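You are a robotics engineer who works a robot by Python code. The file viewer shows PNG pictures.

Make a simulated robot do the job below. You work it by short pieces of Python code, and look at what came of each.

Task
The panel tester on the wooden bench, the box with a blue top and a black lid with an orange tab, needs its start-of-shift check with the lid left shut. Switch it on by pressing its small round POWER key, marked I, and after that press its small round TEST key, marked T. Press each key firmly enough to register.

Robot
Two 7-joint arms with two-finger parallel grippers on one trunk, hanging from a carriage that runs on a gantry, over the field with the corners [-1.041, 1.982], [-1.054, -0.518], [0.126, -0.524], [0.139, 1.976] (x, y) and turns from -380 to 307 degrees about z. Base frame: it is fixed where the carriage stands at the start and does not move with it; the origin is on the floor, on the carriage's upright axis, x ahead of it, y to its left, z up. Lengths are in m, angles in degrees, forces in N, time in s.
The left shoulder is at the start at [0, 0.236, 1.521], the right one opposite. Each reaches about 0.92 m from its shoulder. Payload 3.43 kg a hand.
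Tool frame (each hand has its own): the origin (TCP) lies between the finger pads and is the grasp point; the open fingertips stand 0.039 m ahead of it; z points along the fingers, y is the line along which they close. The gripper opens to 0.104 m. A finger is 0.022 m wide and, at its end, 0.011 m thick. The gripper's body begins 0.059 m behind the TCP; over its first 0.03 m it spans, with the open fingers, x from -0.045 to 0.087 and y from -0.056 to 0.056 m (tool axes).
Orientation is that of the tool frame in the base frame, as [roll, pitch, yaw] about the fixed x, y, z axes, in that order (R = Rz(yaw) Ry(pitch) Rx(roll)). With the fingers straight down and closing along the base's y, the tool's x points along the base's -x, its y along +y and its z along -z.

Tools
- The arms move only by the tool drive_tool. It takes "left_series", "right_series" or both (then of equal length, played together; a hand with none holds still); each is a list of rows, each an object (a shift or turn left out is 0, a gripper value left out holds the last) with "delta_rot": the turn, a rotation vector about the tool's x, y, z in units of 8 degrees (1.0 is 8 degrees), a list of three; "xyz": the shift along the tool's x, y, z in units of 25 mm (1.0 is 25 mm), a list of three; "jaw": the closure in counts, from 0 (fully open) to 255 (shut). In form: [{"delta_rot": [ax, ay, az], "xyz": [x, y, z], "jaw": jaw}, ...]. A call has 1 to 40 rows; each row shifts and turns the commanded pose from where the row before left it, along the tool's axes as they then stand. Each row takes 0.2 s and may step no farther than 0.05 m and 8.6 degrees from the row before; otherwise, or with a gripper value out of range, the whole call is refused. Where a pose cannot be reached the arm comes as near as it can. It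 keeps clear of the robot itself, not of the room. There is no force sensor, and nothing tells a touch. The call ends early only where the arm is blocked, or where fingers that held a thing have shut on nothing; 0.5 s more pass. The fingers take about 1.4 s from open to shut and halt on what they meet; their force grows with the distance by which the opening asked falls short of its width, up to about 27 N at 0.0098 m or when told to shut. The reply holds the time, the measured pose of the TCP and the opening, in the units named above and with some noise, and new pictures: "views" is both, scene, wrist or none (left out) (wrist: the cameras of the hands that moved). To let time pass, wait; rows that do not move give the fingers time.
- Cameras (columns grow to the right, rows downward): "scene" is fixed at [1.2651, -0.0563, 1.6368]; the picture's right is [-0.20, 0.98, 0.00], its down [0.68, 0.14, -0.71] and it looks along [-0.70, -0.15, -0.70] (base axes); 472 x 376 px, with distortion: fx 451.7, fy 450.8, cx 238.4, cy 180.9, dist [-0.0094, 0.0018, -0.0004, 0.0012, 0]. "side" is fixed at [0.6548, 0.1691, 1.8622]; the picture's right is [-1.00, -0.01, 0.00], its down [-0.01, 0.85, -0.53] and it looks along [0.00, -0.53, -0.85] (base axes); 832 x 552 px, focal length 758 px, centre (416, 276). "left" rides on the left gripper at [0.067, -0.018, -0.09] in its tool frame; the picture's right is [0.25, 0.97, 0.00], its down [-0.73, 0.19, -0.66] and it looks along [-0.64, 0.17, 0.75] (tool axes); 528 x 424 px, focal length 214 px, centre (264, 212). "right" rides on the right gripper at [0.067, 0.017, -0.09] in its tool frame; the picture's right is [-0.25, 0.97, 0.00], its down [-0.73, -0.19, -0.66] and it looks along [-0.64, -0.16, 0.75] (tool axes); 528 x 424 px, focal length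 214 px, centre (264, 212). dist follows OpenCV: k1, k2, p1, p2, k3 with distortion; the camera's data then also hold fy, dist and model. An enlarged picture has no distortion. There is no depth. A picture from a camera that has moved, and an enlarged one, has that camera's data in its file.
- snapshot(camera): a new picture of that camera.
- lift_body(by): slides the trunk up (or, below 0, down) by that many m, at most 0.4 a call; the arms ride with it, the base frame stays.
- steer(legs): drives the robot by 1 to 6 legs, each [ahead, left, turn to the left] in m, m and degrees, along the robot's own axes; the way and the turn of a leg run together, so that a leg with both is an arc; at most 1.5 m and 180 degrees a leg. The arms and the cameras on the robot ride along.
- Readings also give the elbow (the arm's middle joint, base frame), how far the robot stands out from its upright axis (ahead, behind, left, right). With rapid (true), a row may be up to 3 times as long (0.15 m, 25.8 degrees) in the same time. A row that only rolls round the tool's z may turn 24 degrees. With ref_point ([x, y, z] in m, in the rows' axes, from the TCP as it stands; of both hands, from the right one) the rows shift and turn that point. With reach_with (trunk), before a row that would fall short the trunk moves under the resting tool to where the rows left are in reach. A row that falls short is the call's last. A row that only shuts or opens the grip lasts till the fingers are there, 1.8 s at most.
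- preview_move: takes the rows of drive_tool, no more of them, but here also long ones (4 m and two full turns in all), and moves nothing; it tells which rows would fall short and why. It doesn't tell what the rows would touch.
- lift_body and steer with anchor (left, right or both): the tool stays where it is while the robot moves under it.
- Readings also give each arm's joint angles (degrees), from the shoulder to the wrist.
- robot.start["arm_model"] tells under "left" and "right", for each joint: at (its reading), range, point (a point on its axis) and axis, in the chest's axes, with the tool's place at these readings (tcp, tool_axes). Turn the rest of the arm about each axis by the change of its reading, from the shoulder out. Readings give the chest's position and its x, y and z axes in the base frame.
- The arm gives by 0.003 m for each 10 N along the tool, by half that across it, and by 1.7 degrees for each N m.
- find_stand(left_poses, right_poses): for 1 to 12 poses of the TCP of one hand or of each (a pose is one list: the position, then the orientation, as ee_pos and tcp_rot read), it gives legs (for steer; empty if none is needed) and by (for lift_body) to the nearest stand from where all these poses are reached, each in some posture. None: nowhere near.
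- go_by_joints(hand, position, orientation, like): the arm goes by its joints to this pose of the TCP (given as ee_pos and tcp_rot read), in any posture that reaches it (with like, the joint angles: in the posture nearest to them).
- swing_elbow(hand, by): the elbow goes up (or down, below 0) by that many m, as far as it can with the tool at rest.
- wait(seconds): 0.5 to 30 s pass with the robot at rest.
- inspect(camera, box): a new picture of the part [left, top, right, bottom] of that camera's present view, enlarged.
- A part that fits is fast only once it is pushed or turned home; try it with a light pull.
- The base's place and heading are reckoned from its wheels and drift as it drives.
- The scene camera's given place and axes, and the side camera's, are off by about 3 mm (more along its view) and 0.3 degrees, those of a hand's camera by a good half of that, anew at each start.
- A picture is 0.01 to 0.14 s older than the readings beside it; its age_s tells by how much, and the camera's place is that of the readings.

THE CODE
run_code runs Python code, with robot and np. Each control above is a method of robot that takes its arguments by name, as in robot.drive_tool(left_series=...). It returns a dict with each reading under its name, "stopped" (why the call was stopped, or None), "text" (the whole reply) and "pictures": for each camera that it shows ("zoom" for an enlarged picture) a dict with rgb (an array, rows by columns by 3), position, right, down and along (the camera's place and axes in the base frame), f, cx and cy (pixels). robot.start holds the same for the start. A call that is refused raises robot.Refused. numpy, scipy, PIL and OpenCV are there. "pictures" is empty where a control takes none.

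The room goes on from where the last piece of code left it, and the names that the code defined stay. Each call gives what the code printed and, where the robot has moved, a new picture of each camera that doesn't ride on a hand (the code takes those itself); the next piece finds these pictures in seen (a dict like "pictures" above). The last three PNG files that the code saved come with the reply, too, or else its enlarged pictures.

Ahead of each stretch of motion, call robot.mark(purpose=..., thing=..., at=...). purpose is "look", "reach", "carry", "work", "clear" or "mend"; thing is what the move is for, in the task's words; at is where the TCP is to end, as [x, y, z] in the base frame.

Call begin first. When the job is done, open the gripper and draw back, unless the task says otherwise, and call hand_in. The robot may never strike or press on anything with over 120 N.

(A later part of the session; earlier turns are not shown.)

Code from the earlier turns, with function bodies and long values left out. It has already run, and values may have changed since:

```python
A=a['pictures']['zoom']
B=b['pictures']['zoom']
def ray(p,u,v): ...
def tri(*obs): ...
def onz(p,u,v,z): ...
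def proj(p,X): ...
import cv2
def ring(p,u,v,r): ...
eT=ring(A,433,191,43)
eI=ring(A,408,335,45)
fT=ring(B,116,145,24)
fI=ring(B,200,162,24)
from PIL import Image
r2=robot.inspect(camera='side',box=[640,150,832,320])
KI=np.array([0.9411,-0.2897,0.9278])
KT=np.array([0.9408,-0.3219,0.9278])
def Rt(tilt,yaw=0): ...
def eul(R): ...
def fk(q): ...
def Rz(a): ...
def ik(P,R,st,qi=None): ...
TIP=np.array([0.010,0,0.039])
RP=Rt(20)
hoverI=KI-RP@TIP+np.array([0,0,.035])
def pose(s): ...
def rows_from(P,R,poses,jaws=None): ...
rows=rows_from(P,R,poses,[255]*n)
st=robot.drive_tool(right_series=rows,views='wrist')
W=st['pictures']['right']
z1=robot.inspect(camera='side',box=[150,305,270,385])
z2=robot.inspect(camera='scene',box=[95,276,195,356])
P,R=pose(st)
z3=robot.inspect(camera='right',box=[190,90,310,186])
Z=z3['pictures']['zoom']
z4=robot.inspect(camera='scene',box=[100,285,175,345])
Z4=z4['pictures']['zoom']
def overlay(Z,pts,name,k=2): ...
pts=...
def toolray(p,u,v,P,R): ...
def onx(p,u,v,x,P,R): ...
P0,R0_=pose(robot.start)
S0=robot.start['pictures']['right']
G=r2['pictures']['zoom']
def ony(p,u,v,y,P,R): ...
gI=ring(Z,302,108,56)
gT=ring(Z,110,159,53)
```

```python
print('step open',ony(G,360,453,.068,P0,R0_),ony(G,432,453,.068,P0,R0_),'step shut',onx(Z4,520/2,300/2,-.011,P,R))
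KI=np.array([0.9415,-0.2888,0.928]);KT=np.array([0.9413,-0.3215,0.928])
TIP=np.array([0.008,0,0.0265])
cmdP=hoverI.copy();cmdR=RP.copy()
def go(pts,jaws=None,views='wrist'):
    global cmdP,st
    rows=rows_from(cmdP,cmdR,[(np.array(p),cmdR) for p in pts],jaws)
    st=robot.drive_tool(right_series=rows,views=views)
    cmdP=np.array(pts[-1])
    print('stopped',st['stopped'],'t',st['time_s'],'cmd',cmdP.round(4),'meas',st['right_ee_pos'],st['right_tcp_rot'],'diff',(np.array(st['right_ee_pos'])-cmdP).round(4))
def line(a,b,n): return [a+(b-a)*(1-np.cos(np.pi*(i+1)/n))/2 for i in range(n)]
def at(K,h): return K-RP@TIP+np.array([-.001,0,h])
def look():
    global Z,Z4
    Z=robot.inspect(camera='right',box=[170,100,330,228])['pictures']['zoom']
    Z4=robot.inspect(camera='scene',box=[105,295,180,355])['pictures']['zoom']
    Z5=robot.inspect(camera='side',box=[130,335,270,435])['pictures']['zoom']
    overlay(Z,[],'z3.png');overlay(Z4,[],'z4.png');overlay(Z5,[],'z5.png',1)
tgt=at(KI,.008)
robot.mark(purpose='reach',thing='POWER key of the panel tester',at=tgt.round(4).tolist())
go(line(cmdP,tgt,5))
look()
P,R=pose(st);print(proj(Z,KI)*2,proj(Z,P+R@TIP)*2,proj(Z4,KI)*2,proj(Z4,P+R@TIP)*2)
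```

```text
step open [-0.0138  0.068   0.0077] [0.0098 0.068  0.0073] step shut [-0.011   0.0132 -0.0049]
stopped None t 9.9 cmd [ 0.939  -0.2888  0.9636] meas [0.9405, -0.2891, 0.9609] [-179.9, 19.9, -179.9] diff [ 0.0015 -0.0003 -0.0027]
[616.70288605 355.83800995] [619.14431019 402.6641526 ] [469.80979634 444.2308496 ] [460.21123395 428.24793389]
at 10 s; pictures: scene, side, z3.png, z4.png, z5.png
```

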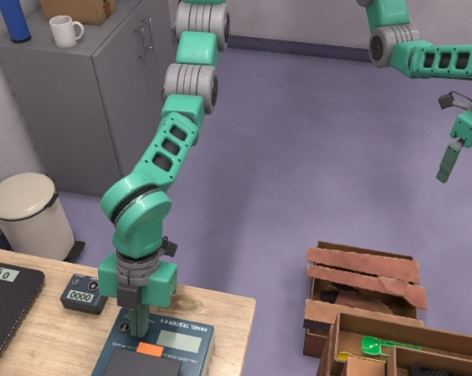

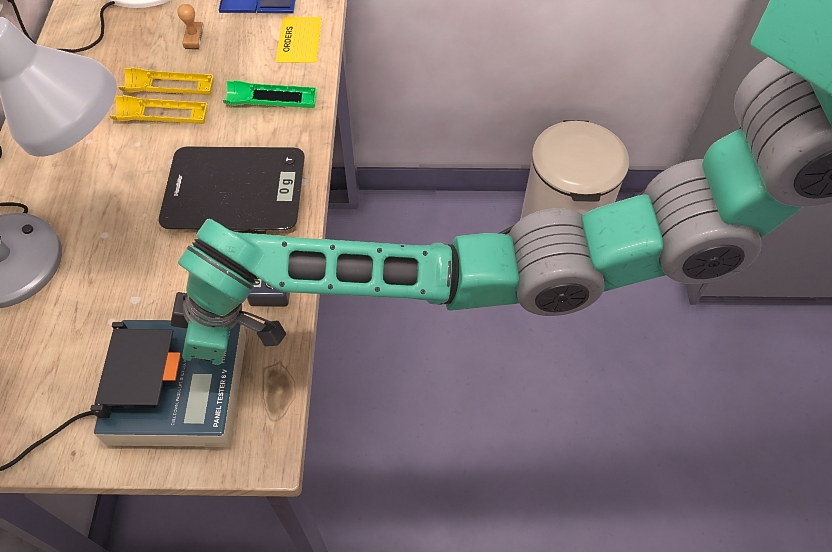

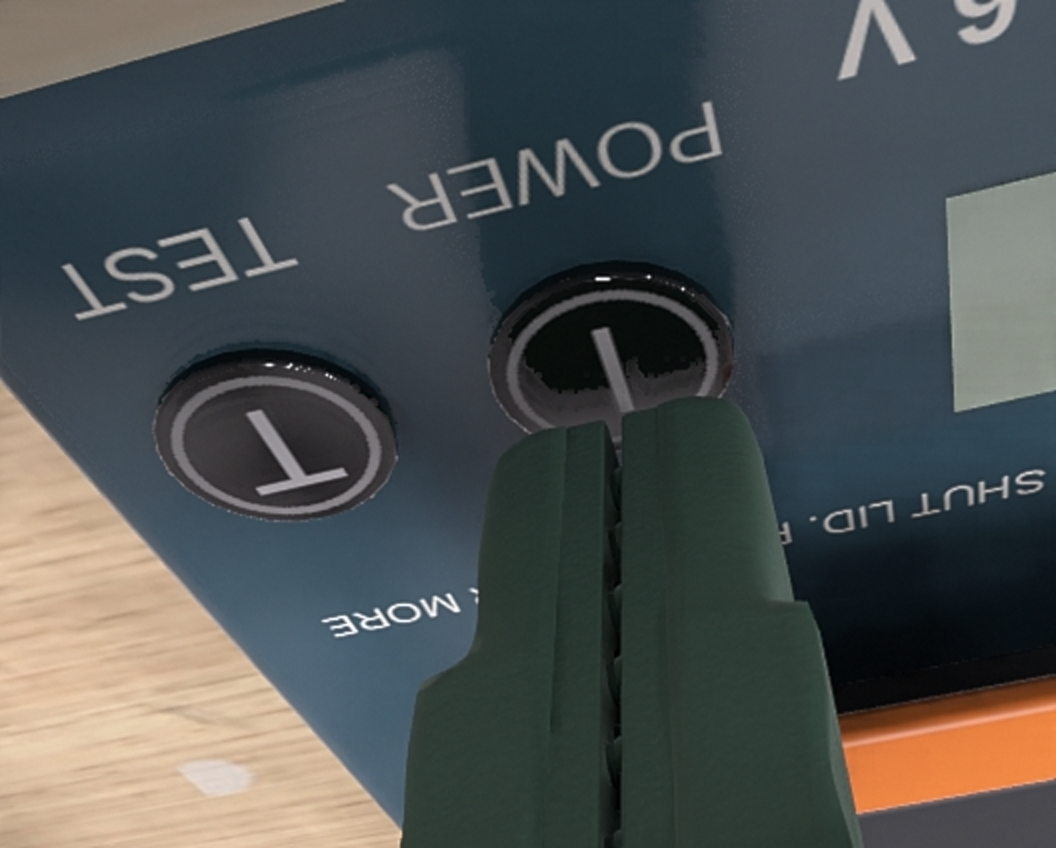

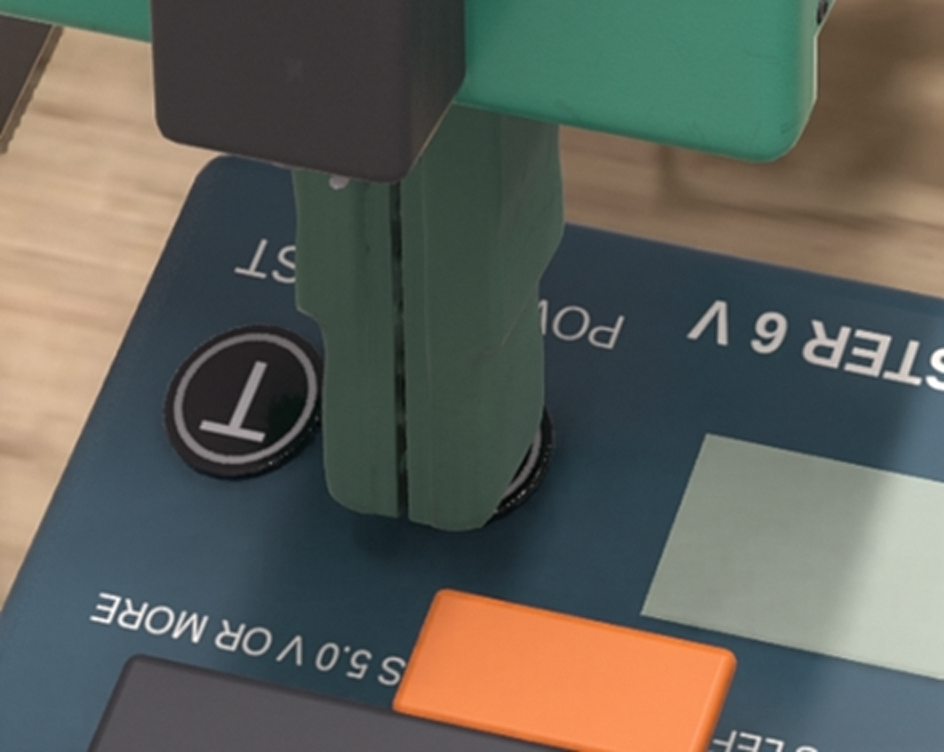

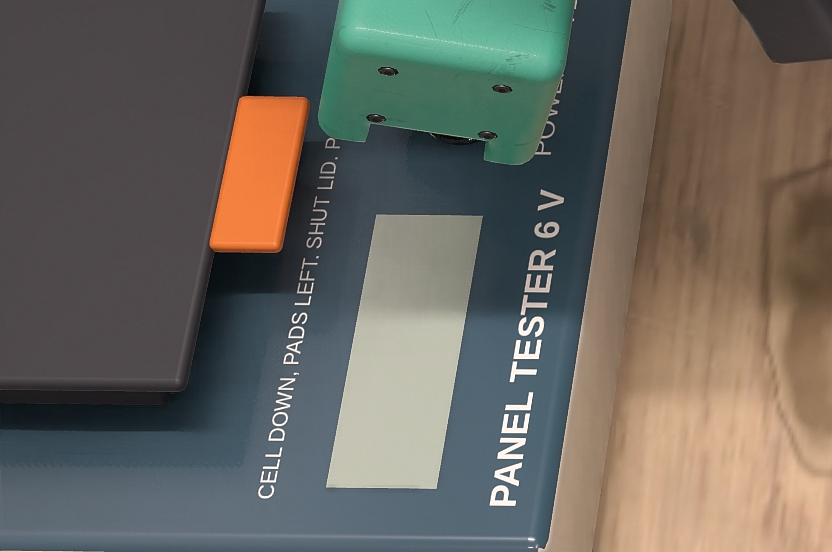

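```python
P,R=pose(st)
print('gap',(P+R@TIP-KI).round(4), Z['position'], st['pictures']['right']['position'],st['chest position'])
tgt=cmdP+np.array([-.001,0,-.0105])
robot.mark(purpose='work',thing='POWER key of the panel tester',at=at(KI,-.003).round(4).tolist())
go(line(cmdP,tgt,4))
look()
print(st['chest position'],Z['position'], st['pictures']['right']['position'])
```

```text
gap [ 0.0005 -0.0003  0.0053] [ 0.8457 -0.2732  1.0236] [ 0.8457 -0.2732  1.0236] [0.1216, -0.1623, 1.3313]
stopped None t 10.9 cmd [ 0.938  -0.2888  0.9531] meas [0.9393, -0.2886, 0.9529] [-179.9, 20.1, -180.0] diff [ 0.0013  0.0002 -0.0002]
[0.1216, -0.1624, 1.3313] [ 0.8454 -0.2715  1.0152] [ 0.8454 -0.2715  1.0152]
at 11 s; pictures: scene, side, z3.png, z4.png, z5.png
```

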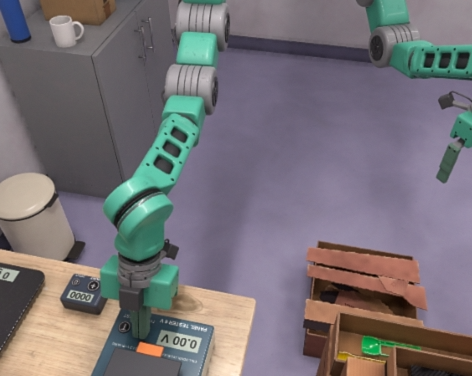

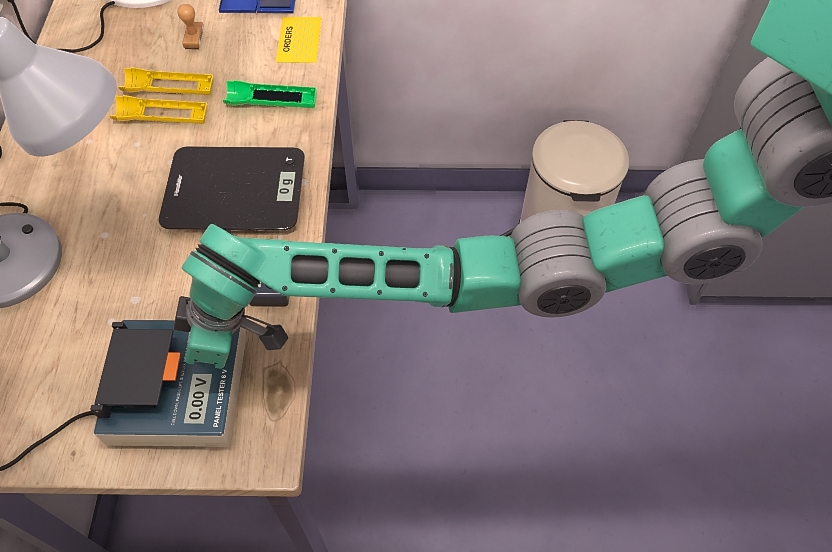

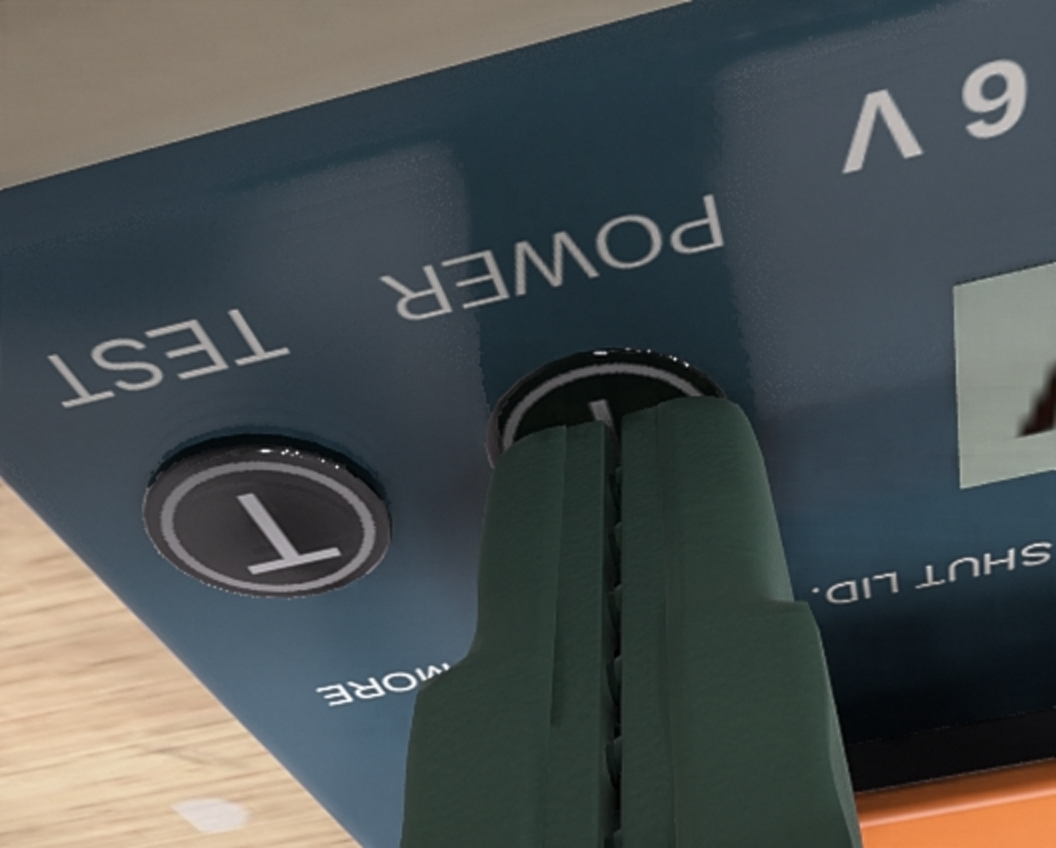

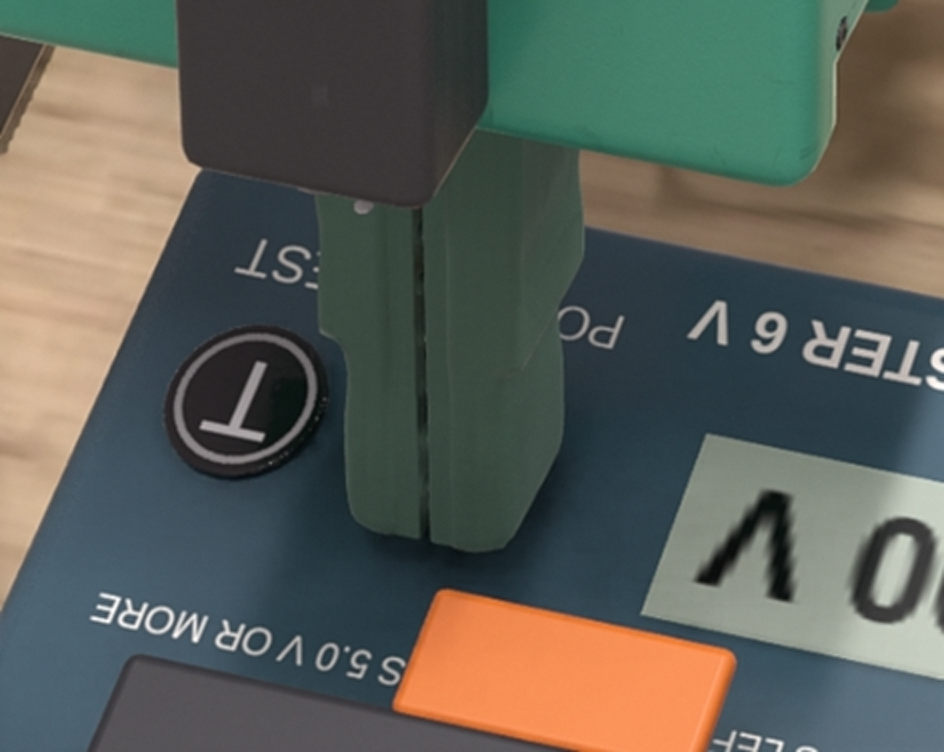

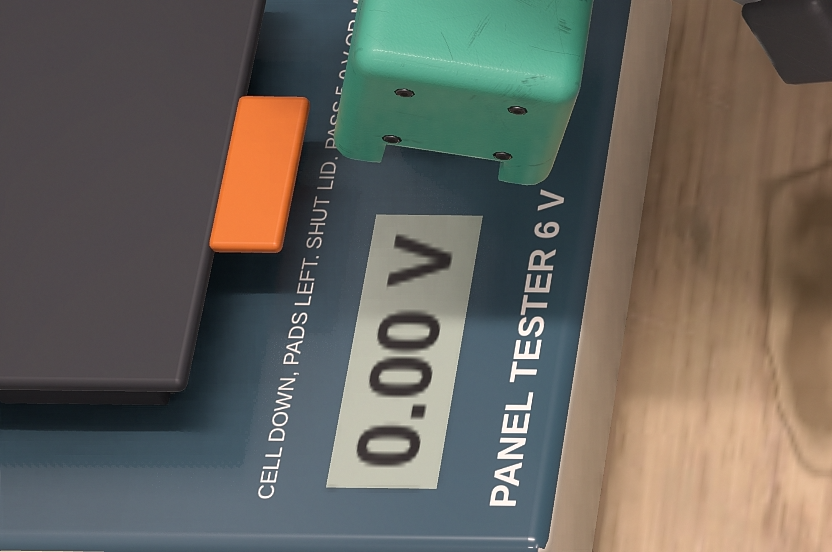

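```python
pressI=np.array(st['right_ee_pos'])
p0=cmdP.copy();d=KT-KI
robot.mark(purpose='reach',thing='TEST key of the panel tester',at=at(KT,.007).round(4).tolist())
up=np.array([0,0,1.])
go([p0+up*.006,p0+up*.015+d*.05,p0+up*.020+d*.35,p0+up*.020+d*.75,p0+up*.016+d*.97,p0+up*.013+d])
look()
P,R=pose(st);print('gap',(P+R@TIP-KT).round(4),Z['position'])
```

```text
stopped None t 12.4 cmd [ 0.9378 -0.3215  0.9661] meas [0.9385, -0.3204, 0.9636] [-179.8, 20.0, -179.7] diff [ 0.0007  0.0011 -0.0025]
gap [-0.0013  0.001   0.008 ] [ 0.8438 -0.3044  1.0264]
at 12 s; pictures: scene, side, z3.png, z4.png, z5.png
```

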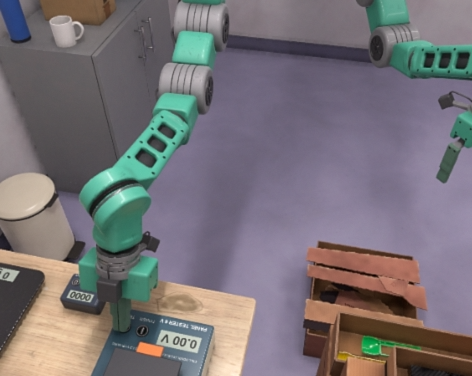

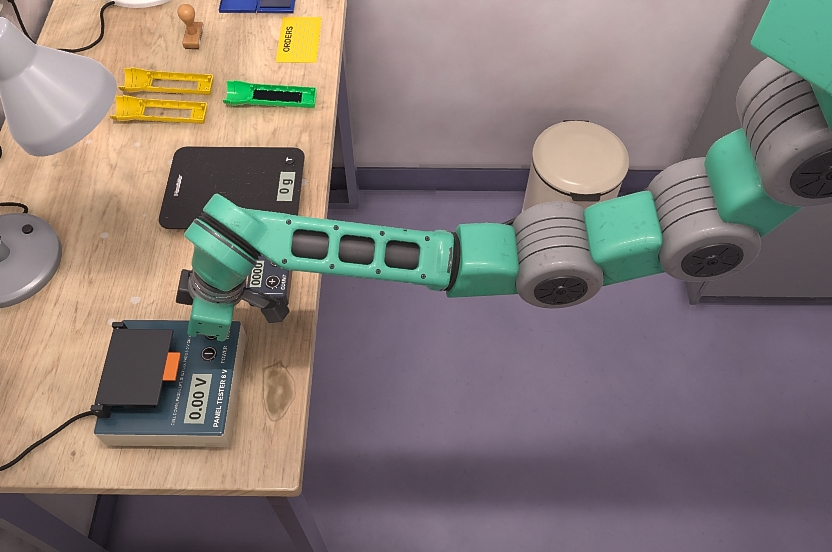

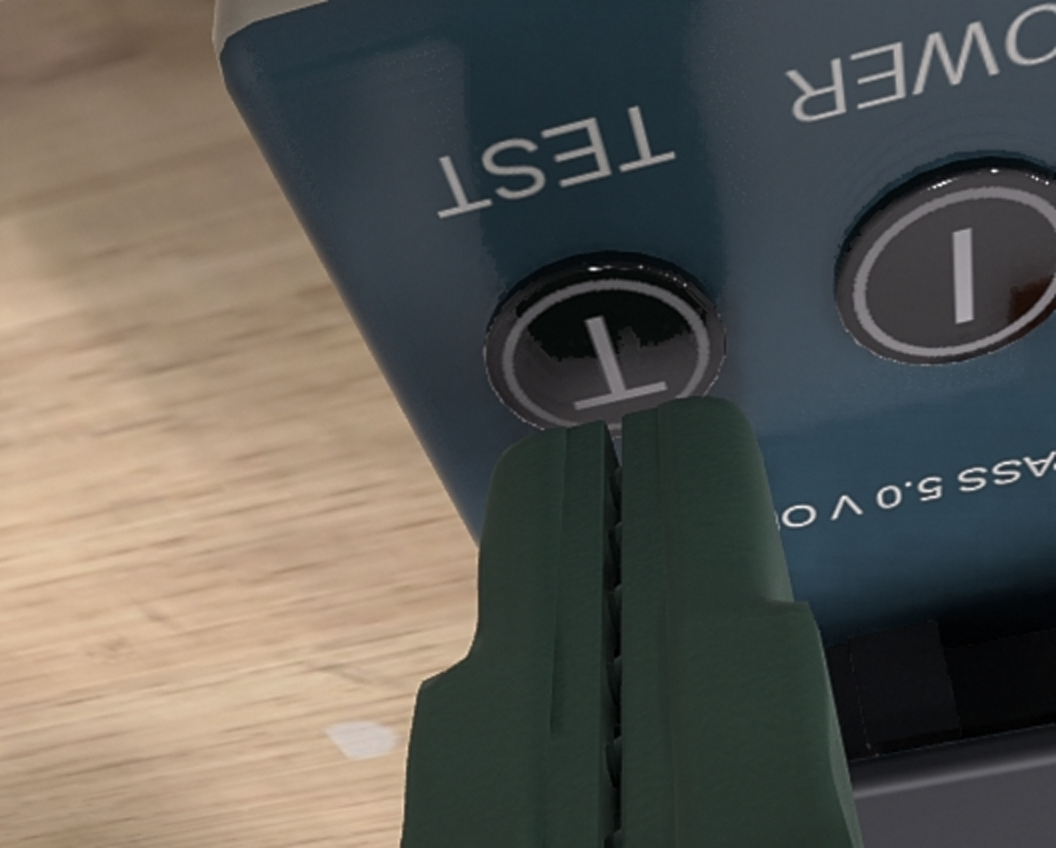

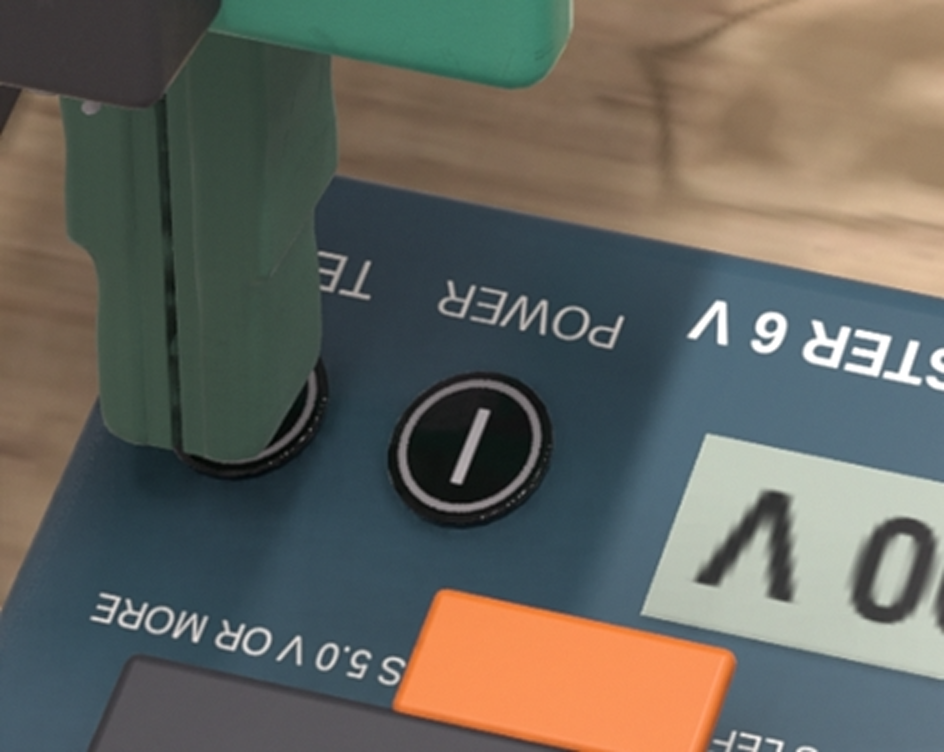

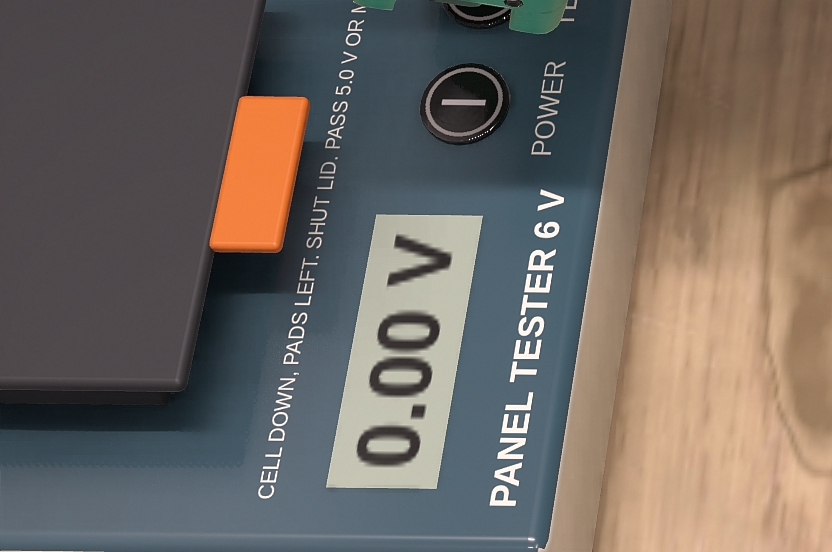

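```python
tgt=cmdP+np.array([.0005,-.0007,-.0135])
robot.mark(purpose='work',thing='TEST key of the panel tester',at=at(KT,-.003).round(4).tolist())
go(line(cmdP,tgt,4))
look()
print(pressI,Z['position'])
```

```text
stopped None t 13.3 cmd [ 0.9383 -0.3222  0.9526] meas [0.9381, -0.3208, 0.9547] [-179.8, 20.2, -179.9] diff [-0.0002  0.0014  0.0021]
[ 0.9393 -0.2886  0.9529] [ 0.8462 -0.3039  1.0154]
at 13 s; pictures: scene, side, z3.png, z4.png, z5.png
```

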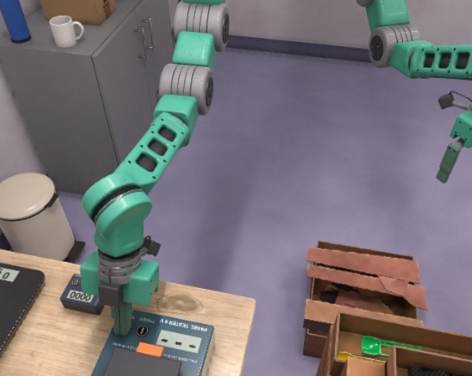

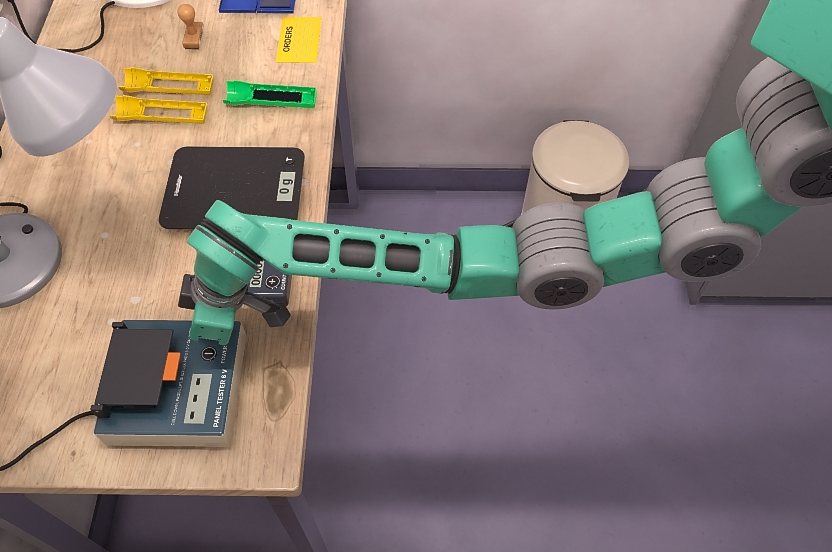

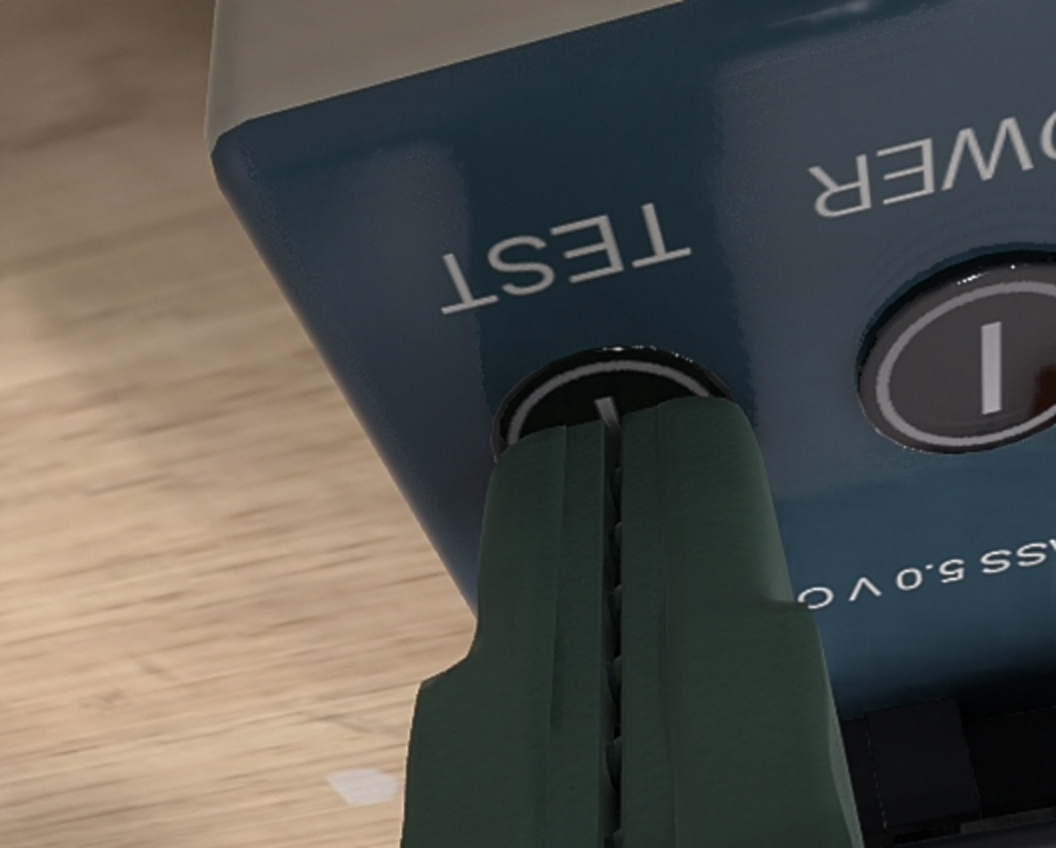

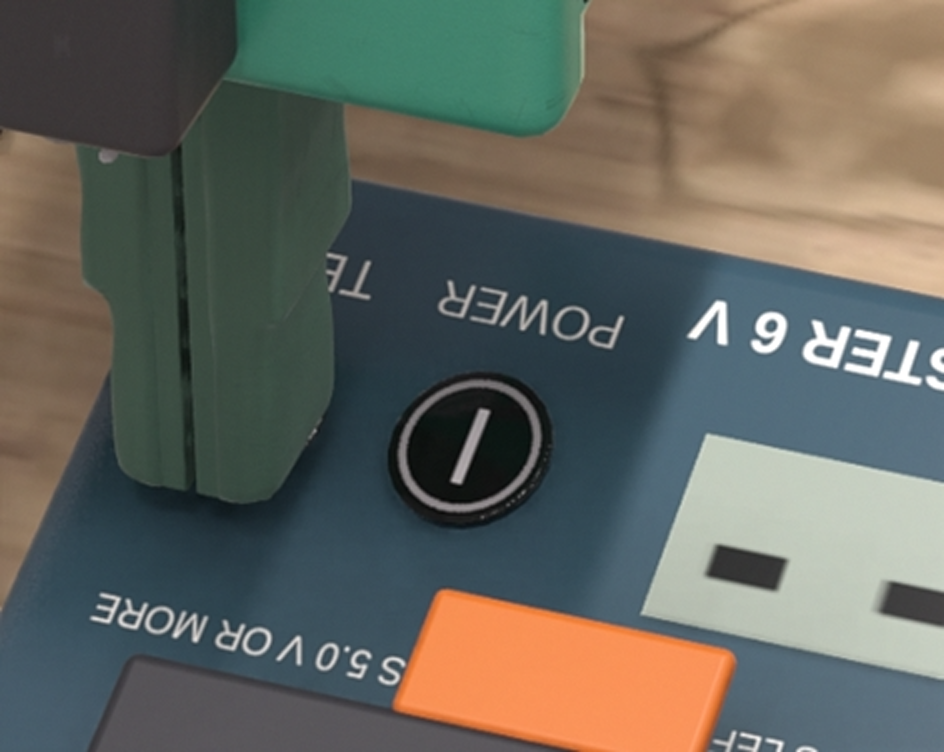

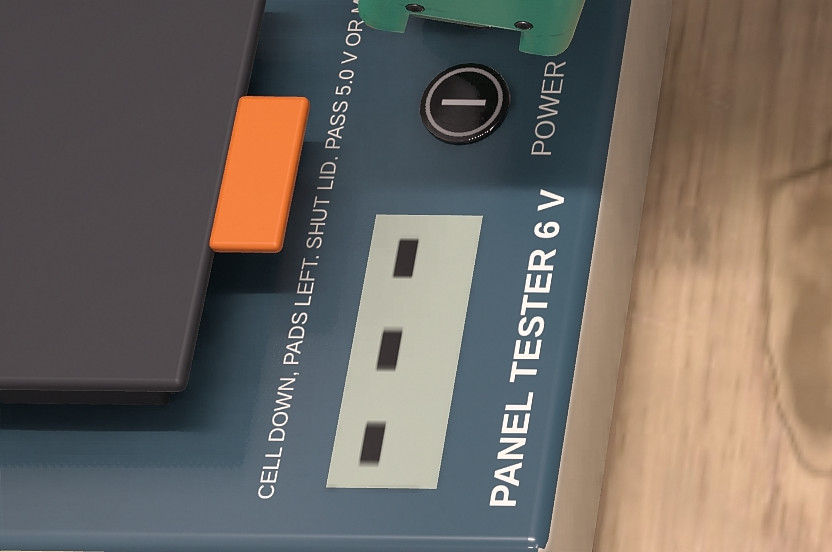

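```python
p0=cmdP.copy()
offs=[(0,0,.008),(-.002,0,.028),(-.010,0,.055),(-.028,0,.080),(-.055,0,.100),(-.082,0,.113),(-.104,0,.120),(-.116,0,.124),(-.12,0,.125)]
pts=[p0+np.array(o) for o in offs];jaws=[255,255,255,0,0,0,0,0,0]
pv=robot.preview_move(right_series=rows_from(cmdP,cmdR,[(p,cmdR) for p in pts],jaws))['text'];print(pv)
if 'every row is in reach' in pv:
    robot.mark(purpose='clear',thing='panel tester',at=pts[-1].round(4).tolist())
    go(pts,jaws)
    print(st['right_gripper_width'])
    z=robot.inspect(camera='side',box=[70,240,330,460])
```

```text
every row is in reach
stopped None t 15.5 cmd [ 0.8183 -0.3222  1.0776] meas [0.8204, -0.3211, 1.0765] [-179.9, 20.2, -180.0] diff [ 0.0021  0.0011 -0.0011]
0.1043
at 16 s; pictures: scene, side, 052_zoom.png
```

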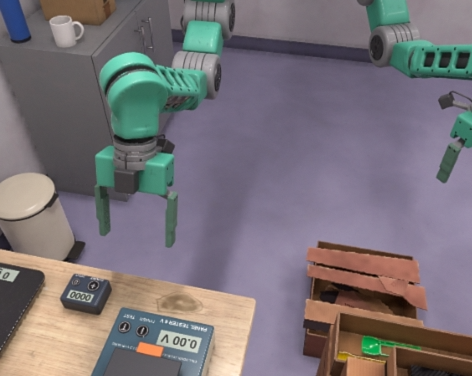

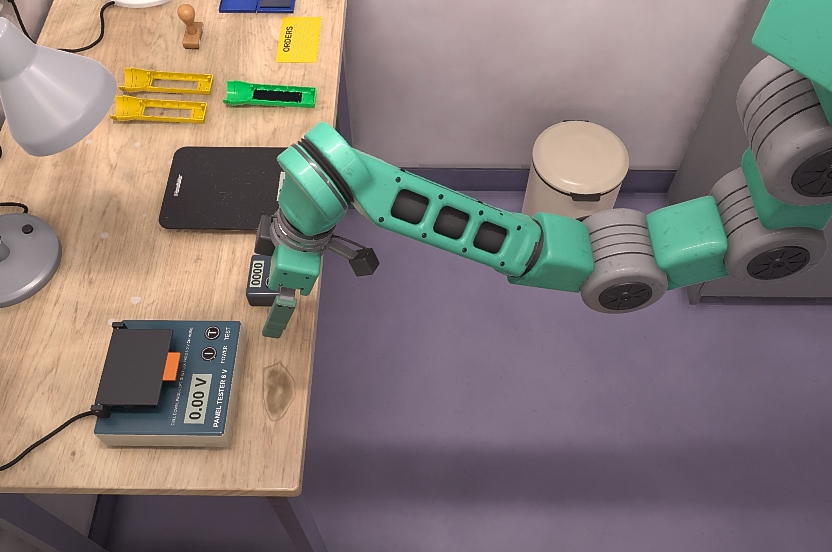

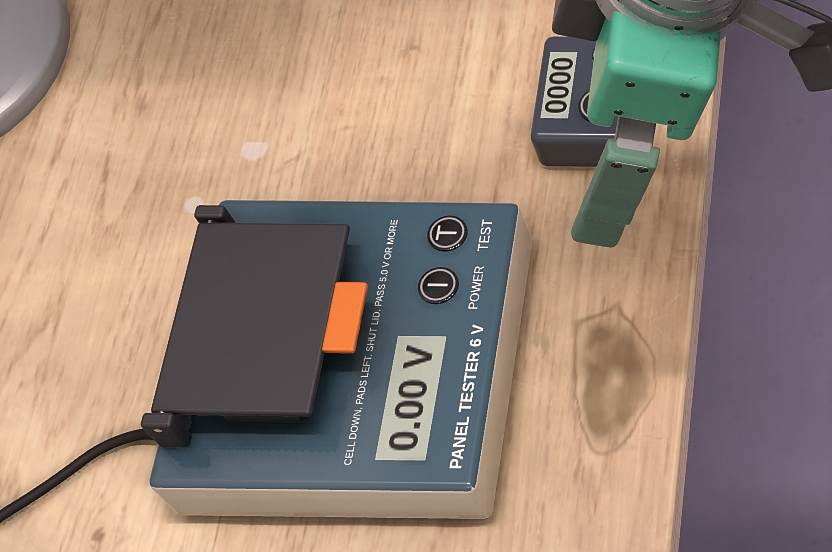

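Request:
hand_in()

```text
Handed in.
```

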